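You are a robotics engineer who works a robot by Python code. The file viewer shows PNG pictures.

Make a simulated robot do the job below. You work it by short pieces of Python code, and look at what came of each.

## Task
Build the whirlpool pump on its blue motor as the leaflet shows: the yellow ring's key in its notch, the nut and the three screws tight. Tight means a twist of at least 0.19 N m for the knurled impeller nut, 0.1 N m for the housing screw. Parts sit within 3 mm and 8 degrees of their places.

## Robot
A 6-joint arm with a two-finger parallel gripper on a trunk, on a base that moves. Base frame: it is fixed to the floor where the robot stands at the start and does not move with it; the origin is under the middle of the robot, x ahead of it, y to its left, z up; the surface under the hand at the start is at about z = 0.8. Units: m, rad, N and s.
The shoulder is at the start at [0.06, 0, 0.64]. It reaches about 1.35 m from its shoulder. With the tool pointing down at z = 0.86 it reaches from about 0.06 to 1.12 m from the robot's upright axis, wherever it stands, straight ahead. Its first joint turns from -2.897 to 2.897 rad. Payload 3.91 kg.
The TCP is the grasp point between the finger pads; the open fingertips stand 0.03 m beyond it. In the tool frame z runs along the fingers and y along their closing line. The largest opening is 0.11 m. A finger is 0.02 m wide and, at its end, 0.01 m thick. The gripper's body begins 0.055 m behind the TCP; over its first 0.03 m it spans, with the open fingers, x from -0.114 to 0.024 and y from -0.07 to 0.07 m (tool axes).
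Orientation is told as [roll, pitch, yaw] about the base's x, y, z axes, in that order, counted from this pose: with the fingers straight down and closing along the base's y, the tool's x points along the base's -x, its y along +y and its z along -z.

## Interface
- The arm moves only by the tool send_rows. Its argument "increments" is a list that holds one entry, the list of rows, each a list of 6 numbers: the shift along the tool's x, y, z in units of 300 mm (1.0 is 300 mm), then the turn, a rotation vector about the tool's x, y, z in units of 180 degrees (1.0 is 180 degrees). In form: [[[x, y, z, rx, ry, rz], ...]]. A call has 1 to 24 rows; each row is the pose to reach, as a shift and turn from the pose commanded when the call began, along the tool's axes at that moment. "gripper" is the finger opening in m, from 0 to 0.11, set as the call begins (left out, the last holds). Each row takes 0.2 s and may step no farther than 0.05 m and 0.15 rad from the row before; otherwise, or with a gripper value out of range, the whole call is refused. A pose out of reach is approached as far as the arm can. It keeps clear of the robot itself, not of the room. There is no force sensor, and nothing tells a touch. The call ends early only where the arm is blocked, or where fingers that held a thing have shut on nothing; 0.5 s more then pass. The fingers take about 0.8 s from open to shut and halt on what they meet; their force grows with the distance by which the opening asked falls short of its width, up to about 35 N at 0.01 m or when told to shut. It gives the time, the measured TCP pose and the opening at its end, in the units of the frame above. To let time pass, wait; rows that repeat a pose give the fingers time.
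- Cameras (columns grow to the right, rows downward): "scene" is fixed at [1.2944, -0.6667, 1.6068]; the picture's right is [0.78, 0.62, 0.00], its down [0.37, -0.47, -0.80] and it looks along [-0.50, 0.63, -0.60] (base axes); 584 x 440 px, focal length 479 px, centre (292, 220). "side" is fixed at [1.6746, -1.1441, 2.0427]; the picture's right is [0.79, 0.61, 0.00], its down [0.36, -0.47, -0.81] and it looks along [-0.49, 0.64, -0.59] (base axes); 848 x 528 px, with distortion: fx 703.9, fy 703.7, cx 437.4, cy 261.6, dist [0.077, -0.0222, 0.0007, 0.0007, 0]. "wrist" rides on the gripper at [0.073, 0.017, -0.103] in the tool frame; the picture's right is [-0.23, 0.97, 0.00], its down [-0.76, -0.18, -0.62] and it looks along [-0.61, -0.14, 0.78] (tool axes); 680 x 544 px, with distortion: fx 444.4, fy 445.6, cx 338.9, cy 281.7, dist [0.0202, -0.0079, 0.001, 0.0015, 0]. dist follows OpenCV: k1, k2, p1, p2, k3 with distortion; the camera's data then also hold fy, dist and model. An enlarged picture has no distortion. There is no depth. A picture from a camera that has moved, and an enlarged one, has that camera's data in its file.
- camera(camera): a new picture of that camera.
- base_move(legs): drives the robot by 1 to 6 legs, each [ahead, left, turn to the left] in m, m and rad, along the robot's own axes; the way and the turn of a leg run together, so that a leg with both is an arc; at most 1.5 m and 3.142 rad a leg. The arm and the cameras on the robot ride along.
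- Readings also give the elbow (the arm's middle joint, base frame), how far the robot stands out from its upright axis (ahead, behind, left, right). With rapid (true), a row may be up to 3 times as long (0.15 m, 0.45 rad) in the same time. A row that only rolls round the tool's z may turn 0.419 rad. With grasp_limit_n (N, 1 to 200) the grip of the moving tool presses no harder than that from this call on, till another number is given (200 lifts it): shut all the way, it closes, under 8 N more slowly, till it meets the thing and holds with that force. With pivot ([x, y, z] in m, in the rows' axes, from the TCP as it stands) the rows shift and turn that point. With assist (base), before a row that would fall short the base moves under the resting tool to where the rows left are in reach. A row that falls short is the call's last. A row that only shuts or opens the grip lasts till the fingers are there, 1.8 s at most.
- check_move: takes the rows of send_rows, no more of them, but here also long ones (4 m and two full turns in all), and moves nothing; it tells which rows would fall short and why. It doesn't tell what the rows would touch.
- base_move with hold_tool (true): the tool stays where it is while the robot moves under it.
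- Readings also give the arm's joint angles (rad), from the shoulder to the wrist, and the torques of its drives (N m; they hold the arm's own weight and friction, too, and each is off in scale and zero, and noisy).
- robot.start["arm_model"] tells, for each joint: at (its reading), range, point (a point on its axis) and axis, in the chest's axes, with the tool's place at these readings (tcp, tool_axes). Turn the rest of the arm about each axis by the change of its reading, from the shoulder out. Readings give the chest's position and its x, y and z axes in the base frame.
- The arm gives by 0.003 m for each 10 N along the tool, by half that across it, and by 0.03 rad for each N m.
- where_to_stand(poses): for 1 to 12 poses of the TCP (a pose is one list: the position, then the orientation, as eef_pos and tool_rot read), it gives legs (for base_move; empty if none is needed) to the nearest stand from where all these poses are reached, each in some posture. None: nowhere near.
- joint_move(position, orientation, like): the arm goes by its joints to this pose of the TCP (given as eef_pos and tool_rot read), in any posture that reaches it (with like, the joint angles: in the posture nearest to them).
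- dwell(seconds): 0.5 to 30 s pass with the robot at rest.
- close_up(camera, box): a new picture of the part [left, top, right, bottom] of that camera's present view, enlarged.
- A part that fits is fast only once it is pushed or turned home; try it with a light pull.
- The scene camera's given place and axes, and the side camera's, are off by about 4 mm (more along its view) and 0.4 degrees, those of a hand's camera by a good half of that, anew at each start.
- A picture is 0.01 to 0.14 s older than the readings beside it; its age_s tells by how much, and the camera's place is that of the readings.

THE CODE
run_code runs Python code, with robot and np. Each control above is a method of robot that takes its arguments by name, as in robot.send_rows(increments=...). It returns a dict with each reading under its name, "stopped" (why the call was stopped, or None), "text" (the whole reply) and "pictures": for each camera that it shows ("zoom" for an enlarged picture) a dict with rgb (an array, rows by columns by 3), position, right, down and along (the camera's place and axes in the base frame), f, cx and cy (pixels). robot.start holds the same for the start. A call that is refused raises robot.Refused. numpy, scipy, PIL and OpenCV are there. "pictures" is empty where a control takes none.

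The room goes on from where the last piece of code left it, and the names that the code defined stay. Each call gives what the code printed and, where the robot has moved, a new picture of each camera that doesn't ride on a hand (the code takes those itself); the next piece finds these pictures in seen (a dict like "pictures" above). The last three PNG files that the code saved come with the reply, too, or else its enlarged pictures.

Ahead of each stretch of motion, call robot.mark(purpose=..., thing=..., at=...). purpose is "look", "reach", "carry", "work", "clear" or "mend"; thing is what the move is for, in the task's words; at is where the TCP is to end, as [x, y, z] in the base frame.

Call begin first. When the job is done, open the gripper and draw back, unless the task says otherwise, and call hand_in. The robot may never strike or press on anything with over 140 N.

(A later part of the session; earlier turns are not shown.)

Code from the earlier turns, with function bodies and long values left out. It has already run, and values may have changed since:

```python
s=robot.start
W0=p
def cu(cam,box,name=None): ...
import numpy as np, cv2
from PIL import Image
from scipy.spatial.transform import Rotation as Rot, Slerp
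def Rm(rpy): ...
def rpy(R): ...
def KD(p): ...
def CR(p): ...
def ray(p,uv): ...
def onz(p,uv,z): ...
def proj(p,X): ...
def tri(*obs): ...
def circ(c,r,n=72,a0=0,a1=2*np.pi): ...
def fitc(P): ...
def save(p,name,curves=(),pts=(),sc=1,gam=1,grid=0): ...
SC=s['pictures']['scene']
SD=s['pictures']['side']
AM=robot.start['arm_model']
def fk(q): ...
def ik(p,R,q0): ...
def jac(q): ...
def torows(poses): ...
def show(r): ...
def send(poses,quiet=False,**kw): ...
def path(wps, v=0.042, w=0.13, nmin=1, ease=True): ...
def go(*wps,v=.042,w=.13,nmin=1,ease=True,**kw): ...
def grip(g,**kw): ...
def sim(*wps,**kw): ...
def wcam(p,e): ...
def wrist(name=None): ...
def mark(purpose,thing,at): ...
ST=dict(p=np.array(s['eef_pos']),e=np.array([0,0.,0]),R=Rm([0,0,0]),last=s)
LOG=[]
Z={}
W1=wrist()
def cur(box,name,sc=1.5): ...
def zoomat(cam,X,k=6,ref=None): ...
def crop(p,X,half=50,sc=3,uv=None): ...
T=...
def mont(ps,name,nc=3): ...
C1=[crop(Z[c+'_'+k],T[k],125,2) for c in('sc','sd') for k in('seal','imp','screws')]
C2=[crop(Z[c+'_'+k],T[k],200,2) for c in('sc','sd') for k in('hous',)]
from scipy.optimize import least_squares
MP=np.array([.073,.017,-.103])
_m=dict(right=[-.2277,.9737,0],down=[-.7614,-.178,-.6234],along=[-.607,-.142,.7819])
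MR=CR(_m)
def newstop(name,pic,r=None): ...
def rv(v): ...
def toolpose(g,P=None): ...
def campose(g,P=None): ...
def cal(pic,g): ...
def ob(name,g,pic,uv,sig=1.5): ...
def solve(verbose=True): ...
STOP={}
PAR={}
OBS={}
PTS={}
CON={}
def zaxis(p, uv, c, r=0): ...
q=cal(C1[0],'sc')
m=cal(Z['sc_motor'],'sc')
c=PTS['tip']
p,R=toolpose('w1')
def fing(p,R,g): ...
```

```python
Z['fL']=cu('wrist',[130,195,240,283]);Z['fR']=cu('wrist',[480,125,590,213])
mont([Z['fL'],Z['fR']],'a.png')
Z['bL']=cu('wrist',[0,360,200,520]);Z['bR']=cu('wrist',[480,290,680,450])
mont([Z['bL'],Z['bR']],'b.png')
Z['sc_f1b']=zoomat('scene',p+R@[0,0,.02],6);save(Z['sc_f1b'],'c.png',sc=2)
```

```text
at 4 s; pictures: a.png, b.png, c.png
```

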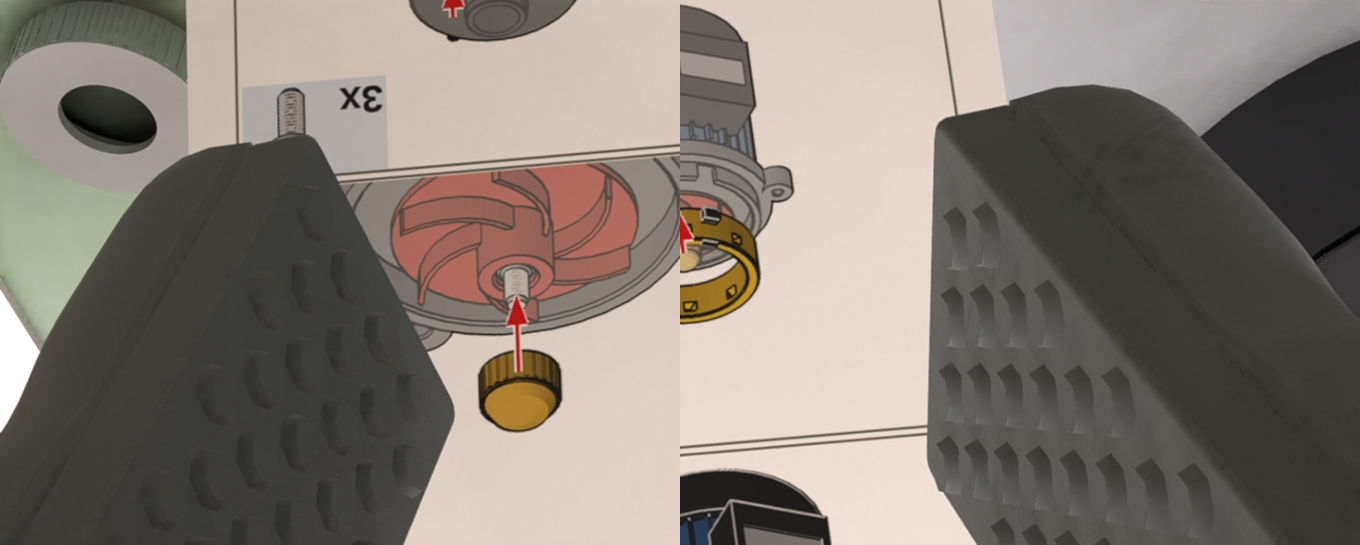

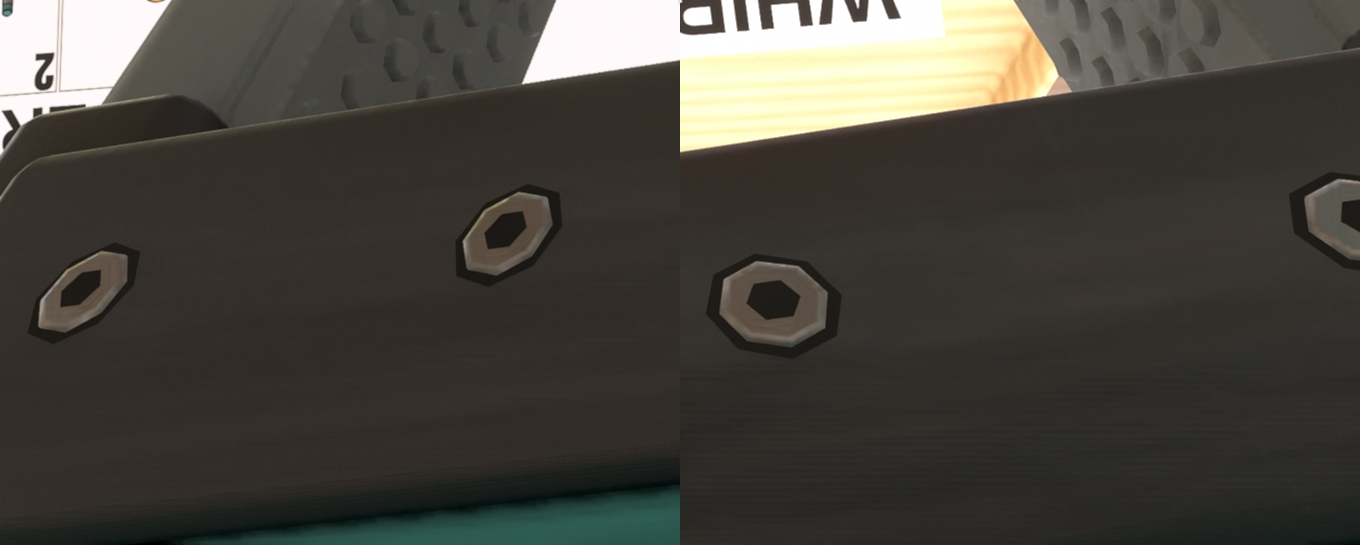

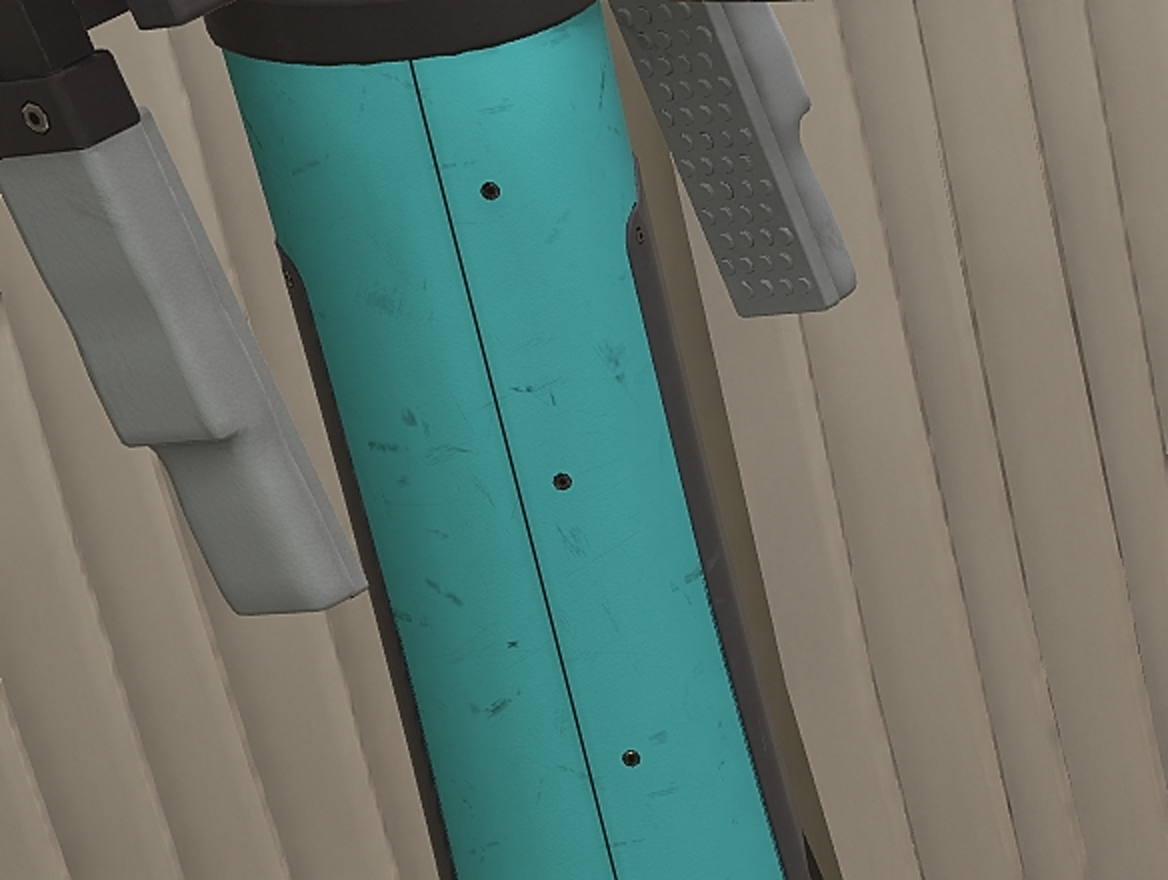

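```python
src=open('ba.py').read()
src=src.replace("""    if g in('sc','sd'):
        c=SC""","""    if '@' in g:
        a,b=g.split('@');o,C=campose(a,P);p,R=toolpose(b,P);return R.T@(o-p),R.T@C
    if g in('sc','sd'):
        c=SC""")
src=src.replace("(g if g in('sc','sd') else 'w')","(g[:2] if g[:2] in('sc','sd') else 'w')")
src=src.replace("sorted({g for n,g in OBS if g!='tool'})","sorted({h for n,g in OBS for h in g.split('@') if g!='tool'})")
open('ba.py','w').write(src);exec(src)
ob('Fpm','tool',Z['fL'],(311,132),3);ob('Fmm','tool',Z['fL'],(457,413),3);ob('Fpp','tool',Z['fR'],(255,119),3);ob('Fmp','tool',Z['fR'],(246,468),3)
ob('Fpp','sc@w1',Z['sc_f1b'],(739/2,317/2));ob('Fmp','sc@w1',Z['sc_f1b'],(827/2,311/2));ob('Fmm','sc@w1',Z['sc_f1b'],(369/2,590/2))
for n,x in dict(Fpm=(1,-1),Fmm=(-1,-1),Fpp=(1,1),Fmp=(-1,1)).items(): PTS[n]=np.array([.01*x[0],.055*x[1],.029])
ob('B1','tool',Z['bL'],(81,289));ob('B2','tool',Z['bL'],(505,231));ob('B3','tool',Z['bR'],(93,299))
ob('C1','sc@w1',Z['sc_f1'],(184,94));ob('C2','sc@w1',Z['sc_f1'],(217.5,78));ob('C1','sd@w1',Z['sd_f1'],(367.5,196.5));ob('C2','sd@w1',Z['sd_f1'],(387.5,180))
PTS.update(B1=np.array([.023,-.045,-.065]),B2=np.array([.023,-.022,-.065]),B3=np.array([.023,.022,-.065]),C1=np.array([-.023,-.045,-.065]),C2=np.array([-.023,-.022,-.065]))
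CON['fing']=lambda X,P:np.r_[X['Fpm']*[1,-1,1]-X['Fpp'],X['Fmm']*[-1,-1,1]-X['Fpp'],X['Fmp']*[-1,1,1]-X['Fpp'],(X['Fpp'][1]-.055)/3]/.0001
CON['body']=lambda X,P:np.r_[X['B2']*[1,-1,1]-X['B3'],X['C1']*[-1,1,1]-X['B1'],X['C2']*[-1,1,1]-X['B2'],(X['B1']-X['B2'])[[0,2]]]/.00005
solve()
```

```text
rms 0.20192578783186052 []
mount [-0.6386 -2.4648  0.0087 -1.1144 -2.1951 -4.1316] +- [0.52 0.2  1.71 2.41 1.18 1.  ]
B1 [ 0.0236 -0.0455 -0.066 ] [0.4 0.4 1.7]
B2 [ 0.0236 -0.025  -0.066 ] [0.4 0.2 1.7]
B3 [ 0.0236  0.025  -0.066 ] [0.4 0.2 1.7]
C1 [-0.0236 -0.0455 -0.066 ] [0.4 0.4 1.7]
C2 [-0.0236 -0.025  -0.066 ] [0.4 0.2 1.7]
Fmm [-0.0097 -0.0557  0.0284] [0.1 0.2 1.7]
Fmp [-0.0097  0.0557  0.0284] [0.1 0.2 1.7]
Fpm [ 0.0097 -0.0557  0.0284] [0.1 0.2 1.7]
Fpp [0.0097 0.0557 0.0284] [0.1 0.2 1.7]
blk [0.8938 0.0185 0.8125] [1.3 1.  2.3]
hl1 [0.7738 0.1253 0.8072] [1.2 1.  2.4]
imp [ 0.5662 -0.3756  0.8227] [3.5 1.9 4. ]
inlet [0.7607 0.1975 0.8845] [1.  1.  2.3]
leafBL [0.5979 0.0063 0.8117] [1.1 0.9 2.5]
leafTL [0.7427 0.0364 1.0656] [0.9 0.8 1.9]
lugA [0.5317 0.0701 0.9529] [0.7 0.7 2. ]
lugB [0.6491 0.1257 0.9526] [0.8 0.7 2.1]
s2 [ 0.89   -0.0394  0.8227] [1.2 1.  2.2]
s3 [ 0.904  -0.0075  0.8229] [1.3 1.  2.3]
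seal [ 0.7099 -0.439   0.8122] [1.2 1.1 2. ]
tip [0.5764 0.1283 0.9977] [0.6 0.6 2.1]
vane [ 0.6021 -0.3891  0.8114] [1.2 1.1 2.1]
at 4 s; pictures: none, as the robot has not moved
```

```python
CON['fing']=lambda X,P:np.r_[X['Fpm']*[1,-1,1]-X['Fpp'],X['Fmm']*[-1,-1,1]-X['Fpp'],X['Fmp']*[-1,1,1]-X['Fpp'],(X['Fpp'][1]-.0556)/4]/.0001
solve(['seal','tip','Fpp'])
BOX=dict(rail=([-.024,-.062,-.076],[.024,.062,-.055]),teal=([-.03,-.064,-.112],[.03,.064,-.076]),brown=([-.122,-.037,-.135],[-.055,.037,-.055]),brk=([-.1,-.02,-.175],[-.04,.02,-.135]),cam=([.06,-.002,-.135],[.1,.04,-.093]))
def boxl(lo,hi):
    idx=[0,1,3,2,0,4,5,1,5,7,3,7,6,2,6,4];return np.array([[(hi if i>>k&1 else lo)[k] for k in range(3)] for i in idx])
p,R=toolpose('w1')
cv=[p+boxl(*b)@R.T for b in BOX.values()]+[p+np.vstack([circ([0,0,z],.045) for z in(-.12,-.16,-.206)])@R.T]
a=zoomat('side',p+R@[0,0,-.1],3);save(cal(a,'sd'),'a.png',cv,sc=2)
p,R=toolpose('w0');cv=[p+boxl(*b)@R.T for b in BOX.values()]+[p+np.vstack([circ([0,0,z],.045) for z in(-.12,-.16,-.206)])@R.T]
save(crop(cal(SD,'sd'),p+R@[0,0,-.1],70,6),'b.png',cv)
w1=cal(W1,'w1');sc=cal(SC,'sc');sd=cal(SD,'sd')
print('TR',tri((sc,(159.5,290.5)),(sd,(326,323.5))))
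print('BR',onz(cal(Z['w1_imp'],'w1'),(272,429),.802))
print('leaf2 BL',onz(w1,(98,192),.802),'TL',tri((sc,(169,418)),(sd,(352,395))))
print('plate',[onz(sd,u,.807) for u in[(222,387),(308,427),(280,458),(192,415)]])
```

```text
rms 0.18077712539188925 []
mount [-0.3265 -2.3847 -0.2123 -1.6203 -2.245  -4.0335] +- [0.52 0.2  1.7  2.44 1.17 1.  ]
Fpp [0.0098 0.0559 0.0285] [0.1 0.2 1.7]
seal [ 0.7101 -0.4392  0.8121] [1.2 1.1 2. ]
tip [0.5764 0.1284 0.9976] [0.6 0.6 2.1]
TR (array([ 0.7411, -0.3393,  0.9955]), [0.0011580440964473154, 0.0011580440964475403])
BR [ 0.6568 -0.402   0.802 ]
leaf2 BL [ 0.836  -0.5288  0.802 ] TL (array([ 0.9817, -0.5057,  1.0613]), [0.00023059703089671067, 0.00023059703089666397])
plate [array([ 0.537 , -0.5068,  0.807 ]), array([ 0.7899, -0.4706,  0.807 ]), array([ 0.8038, -0.5661,  0.807 ]), array([ 0.5529, -0.6032,  0.807 ])]
at 4 s; pictures: a.png, b.png
```

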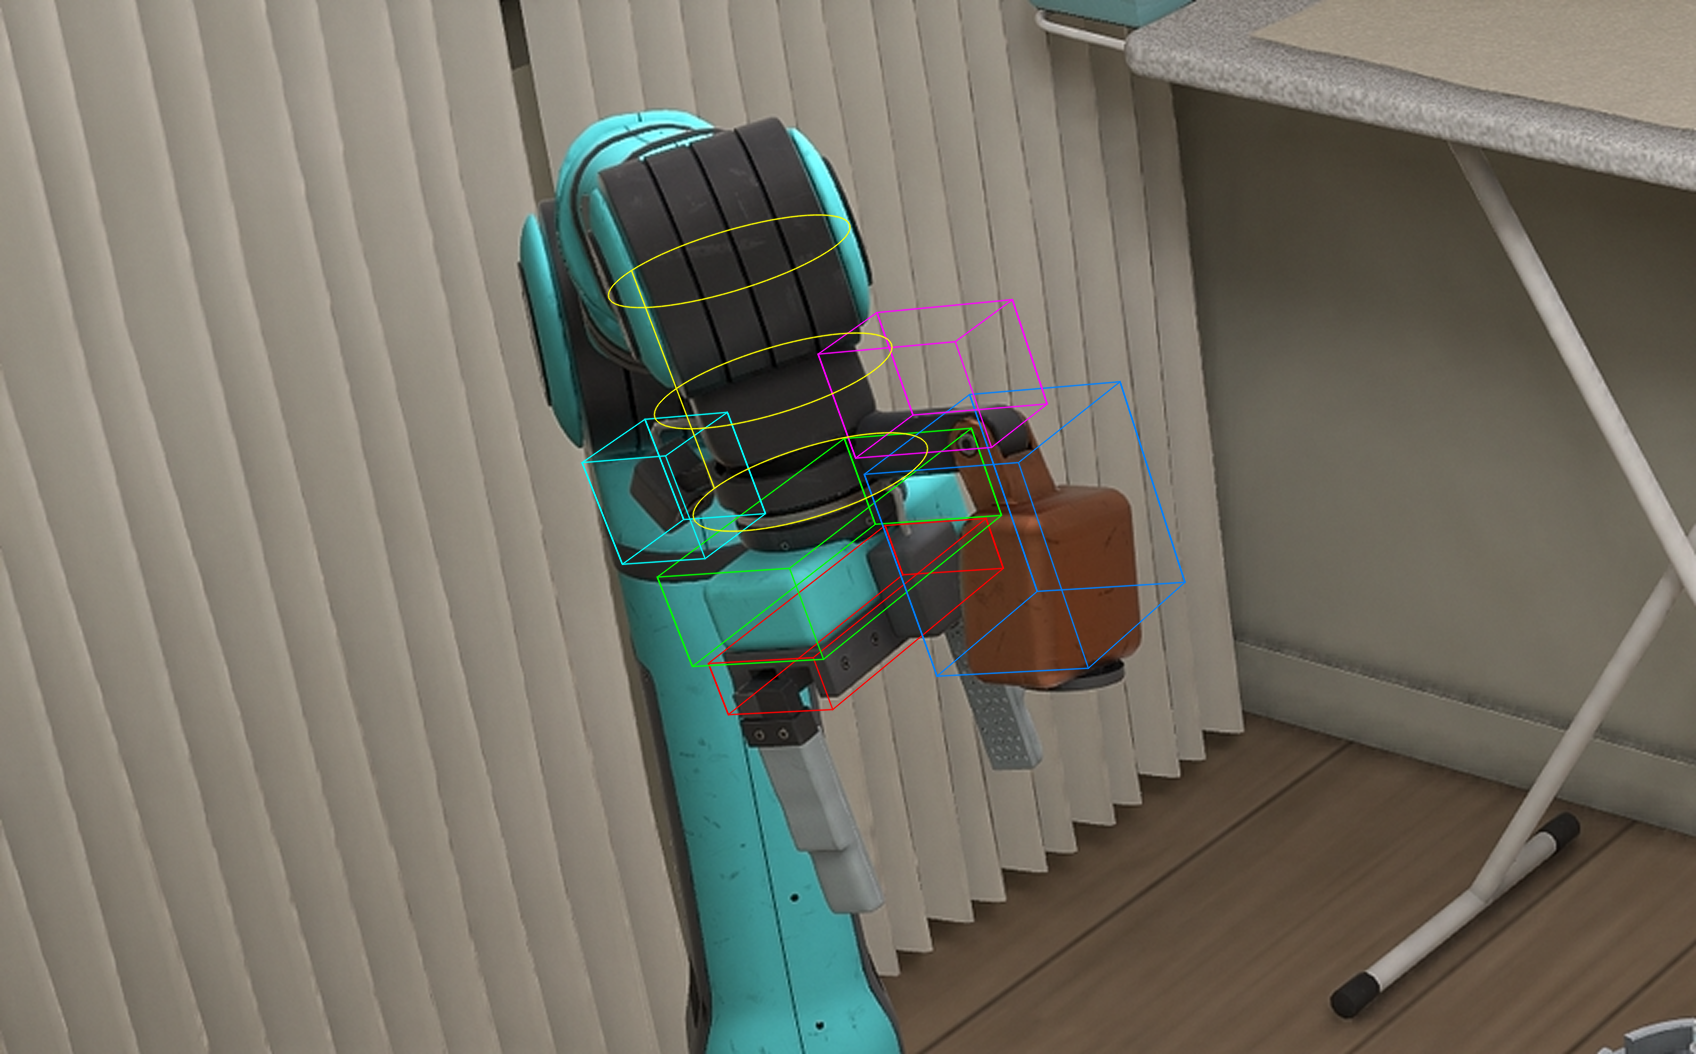

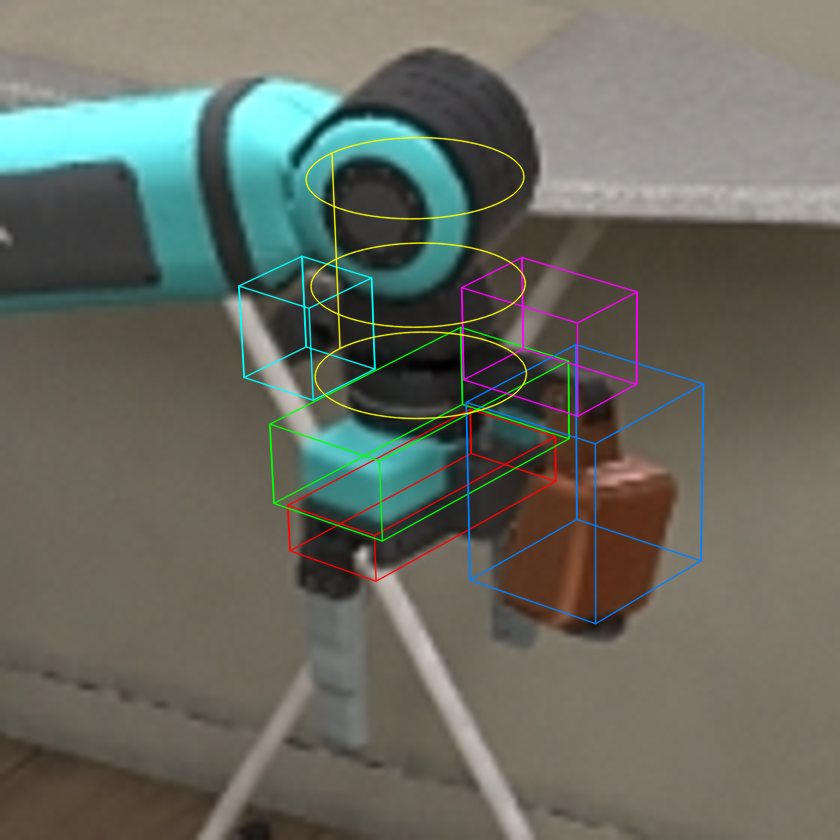

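```python
BOX=dict(body=([-.025,-.058,-.102],[.025,.058,-.055]),brown=([-.122,-.033,-.118],[-.05,.033,-.045]),brk=([-.11,-.02,-.15],[-.02,.02,-.07]),cam=([.04,-.002,-.132],[.094,.037,-.093]))
TL=PTS['leafTL'].copy();BL=onz(cal(Z['w1_motor'],'w1'),(178,118),.802);BR=np.array([.6568,-.402,.802]);TR=TL+BR-BL
print(BL,TR,onz(sc,(159.5,290.5),1.0656))
def quad(a,b,c,n=45):
    u,v=np.meshgrid(np.linspace(0,1,n),np.linspace(0,1,n));return a+u.reshape(-1,1)*(b-a)+v.reshape(-1,1)*(c-a)
def cyl(c,r,z0,z1):
    return np.vstack([circ([c[0],c[1],z],r,48) for z in np.linspace(z0,z1,max(2,int((z1-z0)/.006)))]+[circ([c[0],c[1],z1],rr,36) for rr in np.linspace(0,r,6)])
L2B=np.array([.836,-.529,.802]);L2T=np.array([.982,-.506,1.065])
OB=dict(leaf=quad(BL,BR,TL,70),leaf2=quad(L2B,L2B+BR-BL,L2T),motor=cyl(PTS['tip'],.067,.8,.95))
def segd(P,a,b):
    t=np.clip((P-a)@(b-a)/((b-a)@(b-a)),0,1);return np.linalg.norm(P-a-t[:,None]*(b-a),axis=1)
def elbowpt(q):
    T=np.eye(4)
    for i in(0,1,3):
        a=np.array(AM['axis'][i]);R=Rot.from_rotvec(a*(q[i]-AM['at'][i])).as_matrix();pt=np.array(AM['point'][i]);M=np.eye(4);M[:3,:3]=R;M[:3,3]=pt-R@pt;T=T@M
    C=np.array(ST['last']['chest axes']).T;c=np.array(ST['last']['chest position'])
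    return c+C@(T[:3,:3]@np.array(AM['point'][4])+T[:3,3])
def clear(p,R,g,obs=None,q=None,extra={}):
    B=dict(BOX,**extra)
    for sg,n in((1,'f+'),(-1,'f-')):
        for nn,th,z0,z1 in(('t',.01,.003,.03),('b',.016,-.055,.003)):
            y=sorted([sg*g/2,sg*(g/2+th)]);B[n+nn]=([-.0105,y[0],z0],[.0105,y[1],z1])
    out=[]
    for k in obs or OB:
        P=(OB[k]-p)@R
        for n,(lo,hi) in B.items():
            d=np.maximum(np.array(lo)-P,P-np.array(hi));out.append((float((np.linalg.norm(np.maximum(d,0),axis=1)+np.minimum(d.max(1),0)).min()),n,k))
        out.append((float(segd(P,np.array([0,0,-.125]),np.array([0,0,-.2])).min()-.038),'neck',k))
        out.append((float(np.linalg.norm(P-[0,0,-.206],axis=1).min()-.062),'wrist',k))
        if q is not None: out.append((float(segd(OB[k],elbowpt(q),p+R@[0,0,-.206]).min()-.052),'forearm',k))
    for n,(lo,hi) in BOX.items(): out.append((float((p+boxl(lo,hi)@R.T)[:,2].min()-.802),n,'table'))
    return [(round(a,4),b,c) for a,b,c in sorted(out)[:3]]
def chk(*wps,g=.06,obs=None,extra={},**kw):
    P,e=path(wps,**kw);q=np.array(ST['last']['joint angles']);Q=[];C=[]
    for i,(p,R) in enumerate(P):
        q,er=ik(p,R,q);Q.append(q);C.append(clear(p,R,g,obs,q,extra)[0]+(i,))
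    Q=np.array(Q);print(len(P),'rows; qmin',Q.min(0).round(2),'qmax',Q.max(0).round(2),'clear',sorted(C)[:3]);return P
for yaw in(-.6,-.8,-1.0,-1.2,-1.4,-2.2,-2.5):
    for pit in(0,-.15,-.3):
        R=Rm([0,-pit,yaw]);p=np.r_[PTS['seal'][:2],.807]-R@[0,0,.024]
        print(yaw,-pit,(R@[0,0,-1]).round(2),clear(p,R,.045))
```

```text
[0.5949 0.0164 0.802 ] [ 0.8047 -0.382   1.0656] [ 0.8063 -0.3768  1.0656]
-0.6 0 [0. 0. 1.] [(-0.0098, 'body', 'leaf'), (0.0177, 'neck', 'leaf'), (0.0177, 'f+b', 'leaf')]
-0.6 0.15 [ 0.12 -0.08  0.99] [(0.003, 'body', 'leaf'), (0.0136, 'cam', 'leaf'), (0.022, 'wrist', 'leaf')]
-0.6 0.3 [ 0.24 -0.17  0.96] [(0.0124, 'cam', 'leaf'), (0.0208, 'body', 'leaf'), (0.0295, 'brown', 'leaf2')]
-0.8 0 [0. 0. 1.] [(-0.0036, 'body', 'leaf'), (0.0133, 'cam', 'leaf'), (0.0177, 'neck', 'leaf')]
-0.8 0.15 [ 0.1  -0.11  0.99] [(0.0077, 'cam', 'leaf'), (0.0124, 'body', 'leaf'), (0.0276, 'neck', 'leaf')]
-0.8 0.3 [ 0.21 -0.21  0.96] [(0.0104, 'cam', 'leaf'), (0.026, 'brown', 'leaf2'), (0.0308, 'body', 'leaf')]
-1.0 0 [0. 0. 1.] [(0.004, 'body', 'leaf'), (0.0047, 'cam', 'leaf'), (0.0177, 'neck', 'leaf')]
-1.0 0.15 [ 0.08 -0.13  0.99] [(0.0034, 'cam', 'leaf'), (0.0217, 'body', 'leaf'), (0.0309, 'neck', 'leaf')]
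-1.0 0.3 [ 0.16 -0.25  0.96] [(0.0072, 'cam', 'leaf'), (0.0349, 'brown', 'table'), (0.0375, 'body', 'leaf')]
-1.2 0 [0. 0. 1.] [(-0.0025, 'cam', 'leaf'), (0.0116, 'body', 'leaf'), (0.0177, 'neck', 'leaf')]
-1.2 0.15 [ 0.05 -0.14  0.99] [(-0.001, 'cam', 'leaf'), (0.0293, 'body', 'leaf'), (0.0337, 'neck', 'leaf')]
-1.2 0.3 [ 0.11 -0.28  0.96] [(0.0026, 'cam', 'leaf'), (0.0349, 'brown', 'table'), (0.0415, 'body', 'leaf')]
-1.4 0 [0. 0. 1.] [(-0.0079, 'cam', 'leaf'), (0.0177, 'neck', 'leaf'), (0.018, 'body', 'leaf')]
-1.4 0.15 [ 0.03 -0.15  0.99] [(-0.0054, 'cam', 'leaf'), (0.031, 'body', 'leaf'), (0.0359, 'neck', 'leaf')]
-1.4 0.3 [ 0.05 -0.29  0.96] [(-0.0011, 'cam', 'leaf'), (0.0349, 'brown', 'table'), (0.0354, 'f-t', 'leaf')]
-2.2 0 [0. 0. 1.] [(-0.0011, 'cam', 'leaf'), (0.0063, 'body', 'leaf'), (0.0098, 'f-b', 'leaf')]
-2.2 0.15 [-0.09 -0.12  0.99] [(-0.0043, 'cam', 'leaf'), (0.0135, 'f-b', 'leaf'), (0.0184, 'body', 'leaf')]
-2.2 0.3 [-0.17 -0.24  0.96] [(0.0036, 'cam', 'leaf'), (0.0157, 'f-b', 'leaf'), (0.0212, 'f-t', 'leaf')]
-2.5 0 [0. 0. 1.] [(-0.002, 'body', 'leaf'), (0.0053, 'f-b', 'leaf'), (0.0149, 'cam', 'leaf')]
-2.5 0.15 [-0.12 -0.09  0.99] [(0.0086, 'body', 'leaf'), (0.0089, 'f-b', 'leaf'), (0.0117, 'cam', 'leaf')]
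-2.5 0.3 [-0.24 -0.18  0.96] [(0.0112, 'f-b', 'leaf'), (0.0174, 'cam', 'leaf'), (0.0202, 'body', 'leaf')]
at 4 s; pictures: none, as the robot has not moved
```

```python
for yaw in(-.3,-.45,-.6):
    for pit in(.3,.36,.42):
        R=Rm([0,pit,yaw]);p=np.r_[PTS['seal'][:2],.809]-R@[0,0,.0255]
        print(yaw,pit,clear(p,R,.045))
eS=np.array([0,.35,-.55]);RS=Rm(eS);pS=np.r_[PTS['seal'][:2],.809]-RS@[0,0,.0255]
pre=pS+[0.002,-.012,.035]
P=chk(([.66,-.45,1.08],[0,.15,-.3]),([.715,-.48,.94],eS),(pre,eS),g=.055)
print(pS,pre,proj(wcam(pre,eS),PTS['seal']))
```

```text
-0.3 0.3 [(0.0053, 'body', 'leaf'), (0.0127, 'wrist', 'leaf'), (0.0153, 'cam', 'leaf')]
-0.3 0.36 [(0.0125, 'body', 'leaf'), (0.0139, 'cam', 'leaf'), (0.0164, 'wrist', 'leaf')]
-0.3 0.42 [(0.0144, 'cam', 'leaf'), (0.0178, 'brown', 'leaf2'), (0.0201, 'body', 'leaf')]
-0.45 0.3 [(0.0124, 'body', 'leaf'), (0.014, 'cam', 'leaf'), (0.0224, 'wrist', 'leaf')]
-0.45 0.36 [(0.0145, 'cam', 'leaf'), (0.0199, 'body', 'leaf'), (0.0248, 'brown', 'leaf2')]
-0.45 0.42 [(0.0154, 'cam', 'leaf'), (0.0202, 'brown', 'leaf2'), (0.0216, 'brown', 'table')]
-0.6 0.3 [(0.0135, 'cam', 'leaf'), (0.02, 'body', 'leaf'), (0.0306, 'brown', 'leaf2')]
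-0.6 0.36 [(0.0146, 'cam', 'leaf'), (0.0259, 'brown', 'leaf2'), (0.0274, 'body', 'leaf')]
-0.6 0.42 [(0.0156, 'cam', 'leaf'), (0.0193, 'brown', 'leaf2'), (0.0216, 'brown', 'table')]
16 rows; qmin [ 0.56 -0.15  0.    1.1  -0.05  1.7  -0.79] qmax [ 0.63  0.52  0.    1.41  0.15  1.87 -0.05] clear [(0.02, 'body', 'leaf', 15), (0.0219, 'body', 'leaf', 14), (0.0334, 'body', 'leaf', 13)]
[ 0.7176 -0.4437  0.833 ] [ 0.7196 -0.4557  0.868 ] [[360.0715 174.8944]]
at 4 s; pictures: none, as the robot has not moved
```

```python
mark('reach','shaft seal',pS)
r=go(([.66,-.45,1.08],[0,.15,-.3]),([.715,-.48,.94],eS),(pre,eS),gripper=.052)
W2=wrist('a.png');newstop('w2',W2)
Z['w2_seal']=zoomat('wrist',PTS['seal'],4,W2);save(cal(Z['w2_seal'],'w2'),'b.png',[circ(PTS['seal'],.013),circ(PTS['seal'],.0075)])
```

```text
t 7.3 pos [0.7183, -0.4578, 0.8674] rot [-0.006, 0.353, -0.549] grip 0.0523 stop None | err mm [-1.3 -2.1 -0.6] | q [0.602, 0.496, 0.0, 1.297, -0.021, 1.696, -0.054] | tau [-0.33, -40.59, -0.61, -17.06, -0.1, 0.14, -0.08]
stop w2 [ 0.7187 -0.4575  0.8668] [-0.0049  0.3523 -0.5485] diff [-0.8832 -0.6174  1.2773] [-0.001   0.0023 -0.0003]
at 7 s; pictures: scene, side, a.png, b.png
```

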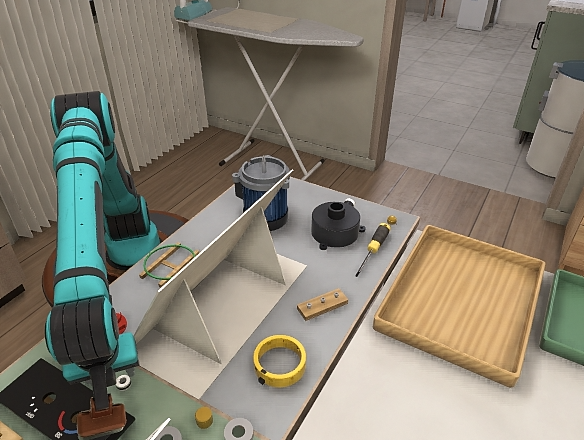

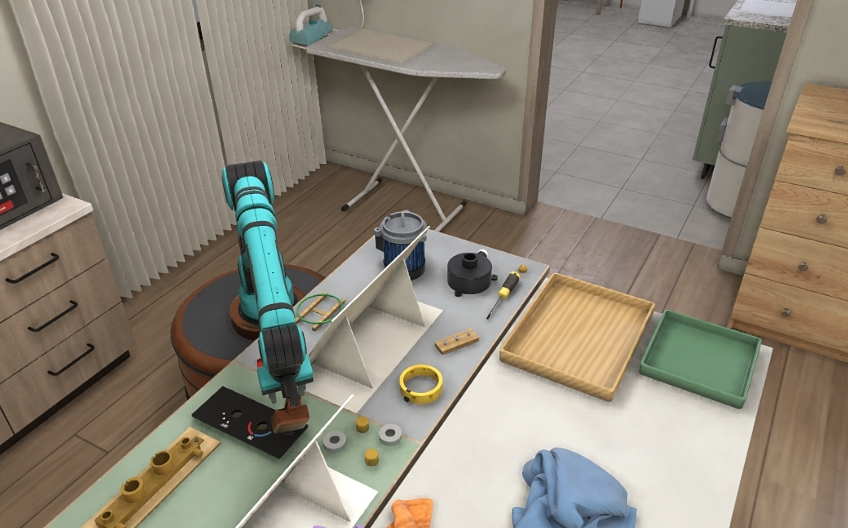

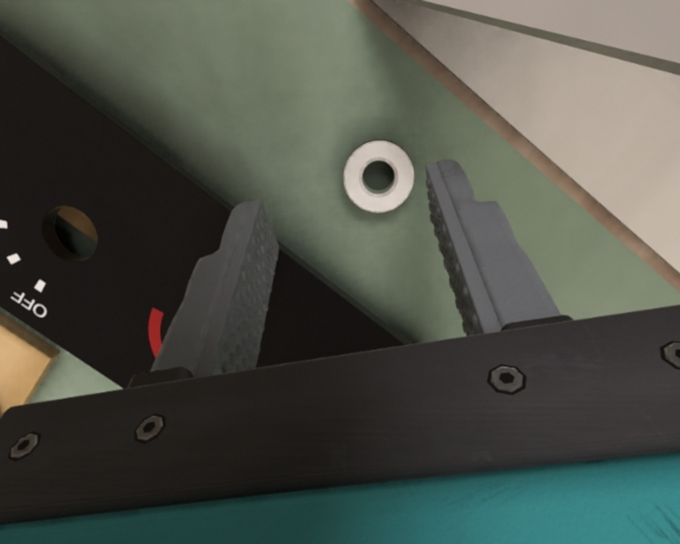

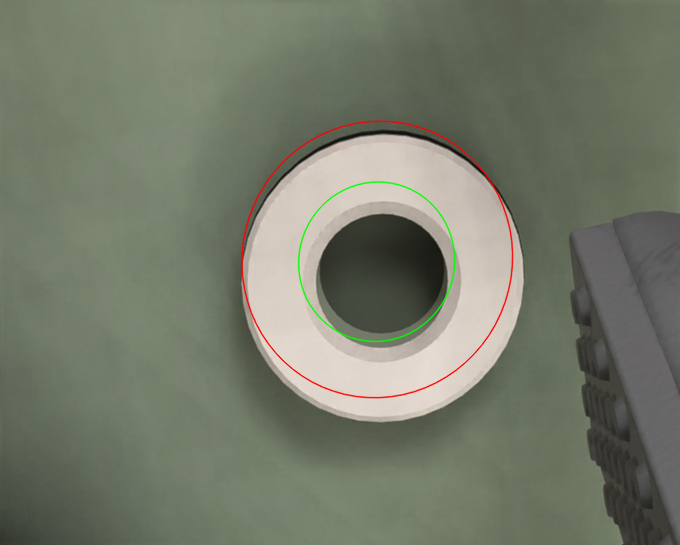

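```python
ob('seal','w2',Z['w2_seal'],(382.5,281.5));solve(['seal','tip','Fpp'])
p,R=toolpose('w2');off=p-ST['p'];print(off,rpy(R))
pS=PTS['seal']+[0,0,-.003]-RS@[0,0,.0255]
mark('reach','shaft seal',pS)
r=go((pS-off+[0,-.001,.012],eS),(pS-off,eS),v=.015)
W3=wrist('a.png');newstop('w3',W3)
Z['w3_seal']=zoomat('wrist',PTS['seal'],4,W3);save(cal(Z['w3_seal'],'w3'),'b.png',[circ(PTS['seal'],.013),circ(PTS['seal'],.0075)])
```

```text
rms 0.1727374606925228 []
mount [-0.0494 -2.328   0.7202 -2.8777 -2.1624 -4.2029] +- [0.47 0.19 1.53 2.14 1.09 0.99]
Fpp [0.0098 0.056  0.0296] [0.1 0.2 1.5]
seal [ 0.7114 -0.4396  0.8112] [0.6 0.6 1.9]
tip [0.5768 0.1284 0.9965] [0.5 0.6 1.9]
[-0.001  -0.0017 -0.0012] [-0.0049  0.3524 -0.5484]
t 8.6 pos [0.7207, -0.4446, 0.8332] rot [-0.004, 0.351, -0.549] grip 0.0523 stop None | err mm [ 0.8 -2.1 -0.1] | q [0.588, 0.496, 0.0, 1.36, -0.016, 1.632, -0.04] | tau [-0.21, -40.37, -0.69, -16.78, -0.13, 0.06, -0.06]
stop w3 [ 0.7202 -0.4447  0.8322] [-0.0024  0.3509 -0.5486] diff [1.0094 0.1701 2.0003] [-0.0024  0.0017  0.0004]
at 9 s; pictures: scene, side, a.png, b.png
```

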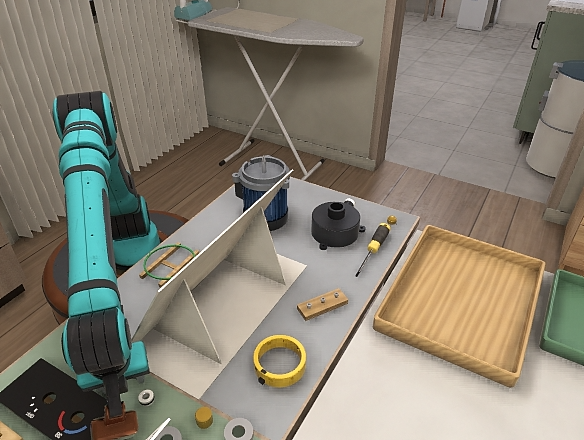

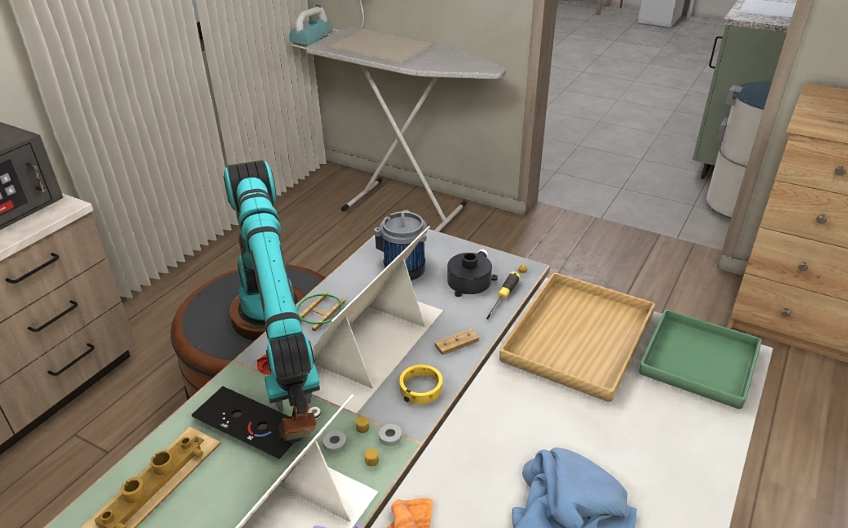

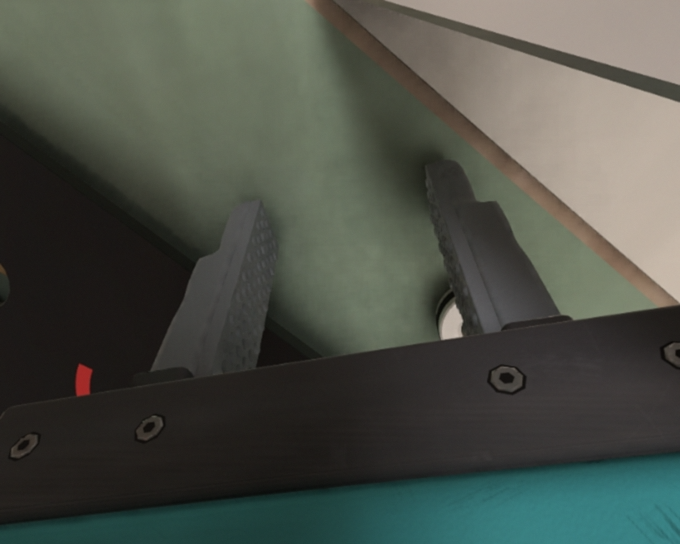

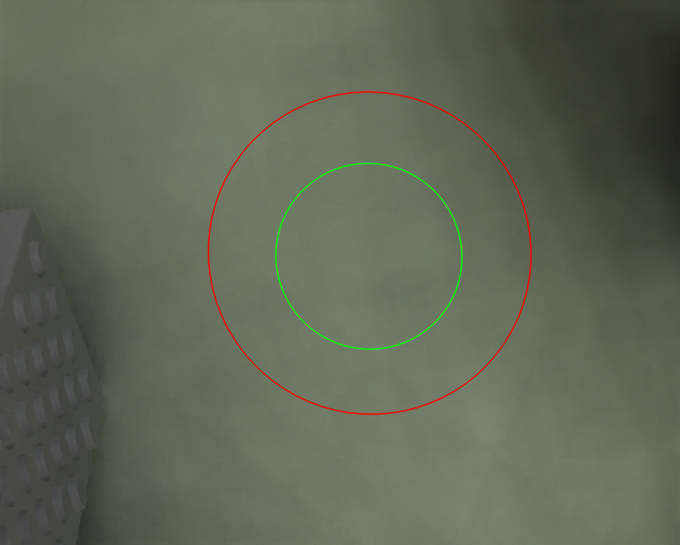

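```python
sc=cal(SC,'sc');X=onz(sc,(146,396),.811);print(X)
a=zoomat('scene',X);save(a,'a.png');b=zoomat('side',X);save(b,'b.png')
print(LOG[-1]['text'])
```

```text
[ 0.7716 -0.4324  0.811 ]
clock: 8.6
eef_pos: [0.7207, -0.4446, 0.8332]
tool_rot: [-0.004, 0.351, -0.549]
grip_width: 0.0523
joint angles: [0.588, 0.496, 0.0, 1.36, -0.016, 1.632, -0.04]
joint torques: [-0.21, -40.37, -0.69, -16.78, -0.13, 0.06, -0.06]
elbow: [0.327, -0.1775, 1.1395]
joints allow a turn about the tool's z of: [2.967, -2.967]
robot x, y, heading: [-0.0003, 0.0005, 0.001]
stands out: [0.861, 0.305, 0.305, 0.557]
chest position: [0.0641, -0.0018, 0.6401]
chest axes: [[1.0, 0.0, -0.0045], [0.0, 1.0, 0.0024], [0.0045, -0.0024, 1.0]]
at 9 s; pictures: a.png, b.png
```

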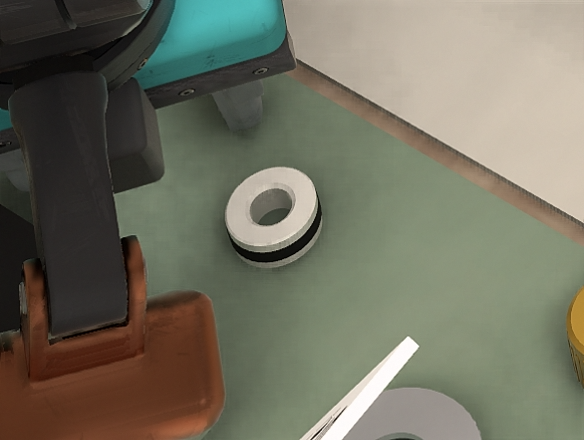

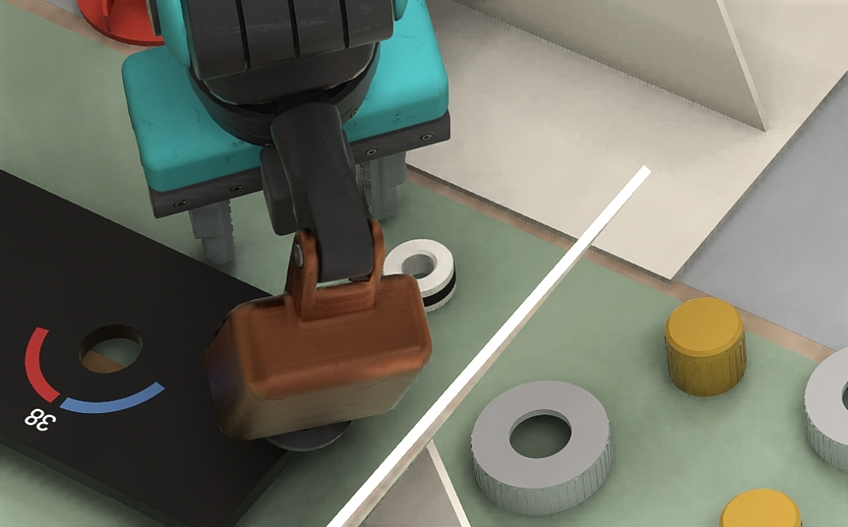

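```python
ob('seal2','sc',a,(271,205));ob('seal2','sd',b,(418,264))
X=onz(cal(a,'sc'),(271,205),PTS['seal'][2]);print(X,onz(cal(b,'sd'),(418,264),PTS['seal'][2]));PTS['seal2']=X
L2T=tri((cal(a,'sc'),(411,337)),(cal(b,'sd'),(643,165)));print(L2T, onz(cal(a,'sc'),(411,337),1.065))
OB['plate']=quad(np.array([.537,-.507,.807]),np.array([.79,-.4706,.807]),np.array([.553,-.603,.807]))
OB['leaf']=np.vstack([quad(BL,BR,TL,50),np.linspace(BR,TR,150),np.linspace(BL,TL,150),np.linspace(TL,TR,150)])
res=[];q0=ST['last']['joint angles']
for yaw in np.arange(-3.1,3.1,.15):
    for pit in np.arange(-.6,.55,.1):
        R=Rm([0,pit,yaw]);p=X+[0,0,-.003]-R@[0,0,.0255]
        c=clear(p,R,.045,['leaf','leaf2','plate']);res.append((c[0][0],round(yaw,2),round(pit,2),c))
res.sort(reverse=True)
for x in res[:16]:print(x)
```

```text
[ 0.7718 -0.4325  0.8112] [ 0.7717 -0.4323  0.8112]
(array([ 0.9843, -0.5067,  1.0642]), [0.0003634299960663282, 0.0003634299960663115]) [ 0.9852 -0.5069  1.065 ]
(0.0195, np.float64(-1.75), np.float64(0.2), [(0.0195, 'cam', 'leaf'), (0.0204, 'body', 'leaf'), (0.0233, 'f+t', 'plate')])
(0.0187, np.float64(-1.9), np.float64(0.3), [(0.0187, 'f+t', 'plate'), (0.0205, 'body', 'leaf'), (0.021, 'cam', 'leaf')])
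(0.0186, np.float64(-1.6), np.float64(0.4), [(0.0186, 'brown', 'plate'), (0.0193, 'cam', 'leaf'), (0.0236, 'brown', 'table')])
(0.0186, np.float64(-1.75), np.float64(0.4), [(0.0186, 'brown', 'plate'), (0.0215, 'f+t', 'plate'), (0.0221, 'cam', 'leaf')])
(0.0177, np.float64(-1.9), np.float64(0.4), [(0.0177, 'f+t', 'plate'), (0.0186, 'brown', 'plate'), (0.0213, 'f+b', 'plate')])
(0.0166, np.float64(-1.45), np.float64(0.4), [(0.0166, 'cam', 'leaf'), (0.0187, 'brown', 'plate'), (0.0236, 'brown', 'table')])
(0.0153, np.float64(-1.75), np.float64(0.3), [(0.0153, 'cam', 'leaf'), (0.0226, 'f+t', 'plate'), (0.0263, 'f+b', 'plate')])
(0.0144, np.float64(-1.9), np.float64(0.2), [(0.0144, 'body', 'leaf'), (0.0193, 'f+t', 'plate'), (0.0251, 'cam', 'leaf')])
(0.0142, np.float64(-2.05), np.float64(0.3), [(0.0142, 'f+t', 'plate'), (0.0149, 'body', 'leaf'), (0.0214, 'f+b', 'plate')])
(0.0136, np.float64(-1.6), np.float64(0.2), [(0.0136, 'cam', 'leaf'), (0.0267, 'f+t', 'plate'), (0.0279, 'body', 'leaf')])
(0.0134, np.float64(-2.05), np.float64(0.4), [(0.0134, 'f+t', 'plate'), (0.0186, 'brown', 'plate'), (0.0191, 'f+b', 'plate')])
(0.0111, np.float64(-1.3), np.float64(0.4), [(0.0111, 'brown', 'leaf2'), (0.0141, 'cam', 'leaf'), (0.0187, 'brown', 'plate')])
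(0.0109, np.float64(-1.75), np.float64(0.1), [(0.0109, 'wrist', 'leaf'), (0.0131, 'body', 'leaf'), (0.0227, 'cam', 'leaf')])
(0.0106, np.float64(-1.6), np.float64(0.1), [(0.0106, 'wrist', 'leaf'), (0.0171, 'cam', 'leaf'), (0.0201, 'body', 'leaf')])
(0.0099, np.float64(-1.45), np.float64(0.1), [(0.0099, 'wrist', 'leaf'), (0.0105, 'cam', 'leaf'), (0.0252, 'neck', 'leaf')])
(0.0098, np.float64(-2.2), np.float64(0.3), [(0.0098, 'body', 'leaf'), (0.0102, 'f+t', 'plate'), (0.0199, 'f+b', 'plate')])
at 9 s; pictures: none, as the robot has not moved
```

```python
eS=np.array([0,.2,-1.75]);RS=Rm(eS);pS=X+[0,0,-.004]-RS@[0,0,.0255];print(pS)
wp=[([.722,-.48,.862],[0,.3,-.8]),([.76,-.492,.866],[0,.22,-1.6]),(pS+[-.002,-.02,.014],eS)]
P=chk(*wp,(pS,eS),g=.052,obs=['leaf','leaf2','plate'],v=.006,w=.03)
```

```text
[ 0.7709 -0.4375  0.8322]
50 rows; qmin [ 0.59  0.47  0.    1.26 -0.01  1.36 -0.02] qmax [0.66 0.51 0.   1.4  0.19 1.65 1.11] clear [(0.004, 'f-t', 'plate', 2), (0.0046, 'f-t', 'plate', 1), (0.0071, 'f-t', 'plate', 0)]
at 9 s; pictures: none, as the robot has not moved
```

```python
wp=[([.72,-.449,.847],[0,.34,-.58])]+wp
P=chk(*wp,(pS,eS),g=.052,obs=['leaf','leaf2'],v=.006,w=.03)
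mark('mend','shaft seal',pS)
r=go(*wp,v=.022,gripper=.046)
W4=wrist('a.png');newstop('w4',W4)
Z['w4_seal']=zoomat('wrist',PTS['seal2'],4,W4);save(cal(Z['w4_seal'],'w4'),'b.png',[circ(PTS['seal2'],.013),circ(PTS['seal2'],.0075)])
```

```text
51 rows; qmin [ 0.59  0.47  0.    1.26 -0.01  1.36 -0.03] qmax [0.66 0.51 0.   1.4  0.19 1.65 1.11] clear [(0.0134, 'cam', 'leaf', 45), (0.0143, 'cam', 'leaf', 0), (0.0143, 'cam', 'leaf', 44)]
t 11.7 pos [0.7682, -0.4592, 0.8467] rot [0.003, 0.199, -1.752] grip 0.046 stop None | err mm [-0.7 -1.7  0.5] | q [0.62, 0.478, 0.0, 1.346, 0.185, 1.4, 1.094] | tau [-1.33, -37.64, -0.81, -15.73, 0.13, -0.16, -0.07]
stop w4 [ 0.7688 -0.4588  0.8468] [ 0.0026  0.1993 -1.7515] diff [-1.141  -0.8087 -0.1351] [-0.0007 -0.0006 -0.0011]
at 12 s; pictures: scene, side, a.png, b.png
```

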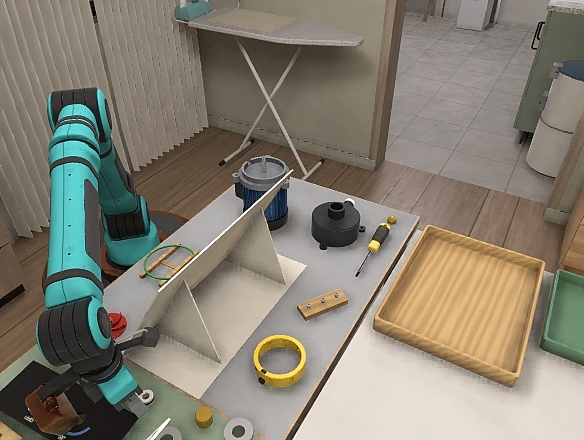

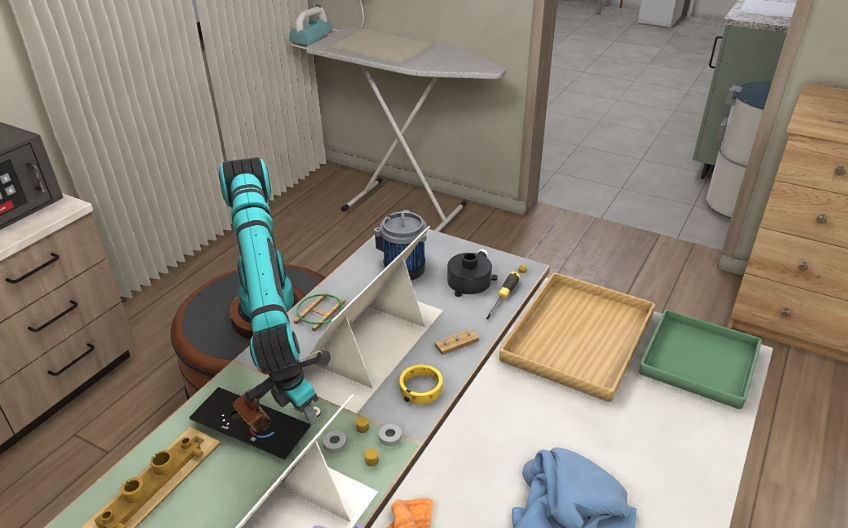

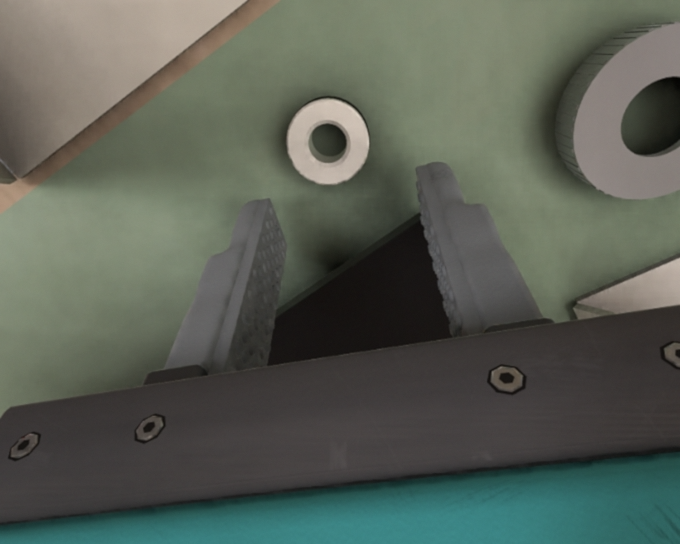

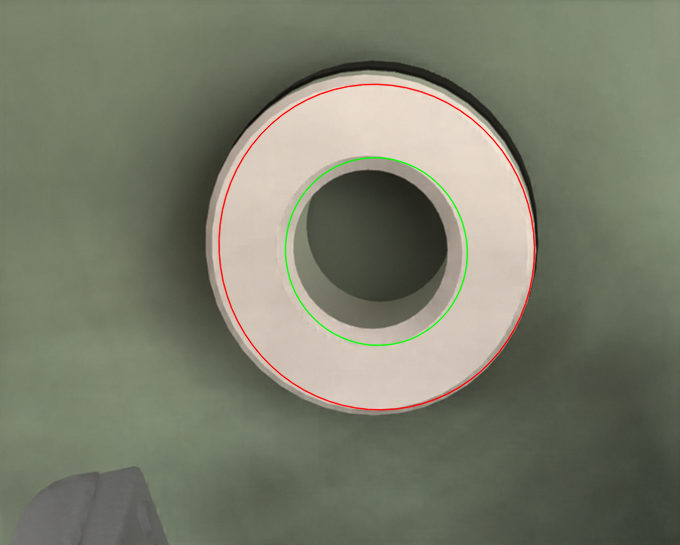

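```python
ob('seal2','w4',Z['w4_seal'],(370,249));CON['seal']=lambda X,P:(X['seal'][2]-X['seal2'][2])/.0001
solve(['seal2','tip','Fpp'])
off=np.array([-.0003,-.0017,-.0003])
pS=PTS['seal2']+[0,0,-.004]-RS@[0,0,.0255]
mark('reach','shaft seal',pS)
r=go((pS-off,eS),v=.012)
W5=wrist();newstop('w5',W5)
u=proj(cal(W5,'w5'),circ(PTS['seal2'],.0105,12)).round().astype(int);val=W5['rgb'][u[:,1],u[:,0],0];print(val)
if (val>165).sum()>=9:
    r=grip(0.0)
W6=wrist('a.png');newstop('w6',W6)
Z['w6_seal']=zoomat('wrist',PTS['seal2'],4,W6);save(cal(Z['w6_seal'],'w6'),'b.png',[circ(PTS['seal2'],.013),circ(PTS['seal2'],.0075)])
```

```text
rms 0.17514332808144356 []
mount [-0.0802 -2.3393  0.8147 -2.7736 -2.0935 -4.2053] +- [0.46 0.19 1.43 2.04 1.07 0.99]
Fpp [0.0098 0.056  0.0297] [0.1 0.2 1.4]
seal2 [ 0.7716 -0.4321  0.8111] [0.5 0.5 1.8]
tip [0.5768 0.1284 0.9965] [0.5 0.6 1.7]
t 12.9 pos [0.7705, -0.4364, 0.8331] rot [0.0, 0.2, -1.751] grip 0.0466 stop None | err mm [-0.5 -1.   0.7] | q [0.595, 0.463, 0.0, 1.396, 0.188, 1.363, 1.108] | tau [-0.88, -39.2, -0.73, -16.92, 0.06, -0.14, -0.05]
stop w5 [ 0.7708 -0.4353  0.833 ] [ 0.0005  0.2005 -1.7499] diff [-0.5396 -2.1395  0.2181] [-0.0009  0.0011 -0.002 ]
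[137 153 164 163 161 164 157 163 161 152 140 137]
stop w6 [ 0.7708 -0.4353  0.833 ] [ 0.0005  0.2005 -1.7499] diff [-0.5396 -2.1395  0.2181] [-0.0009  0.0011 -0.002 ]
at 13 s; pictures: scene, side, a.png, b.png
```

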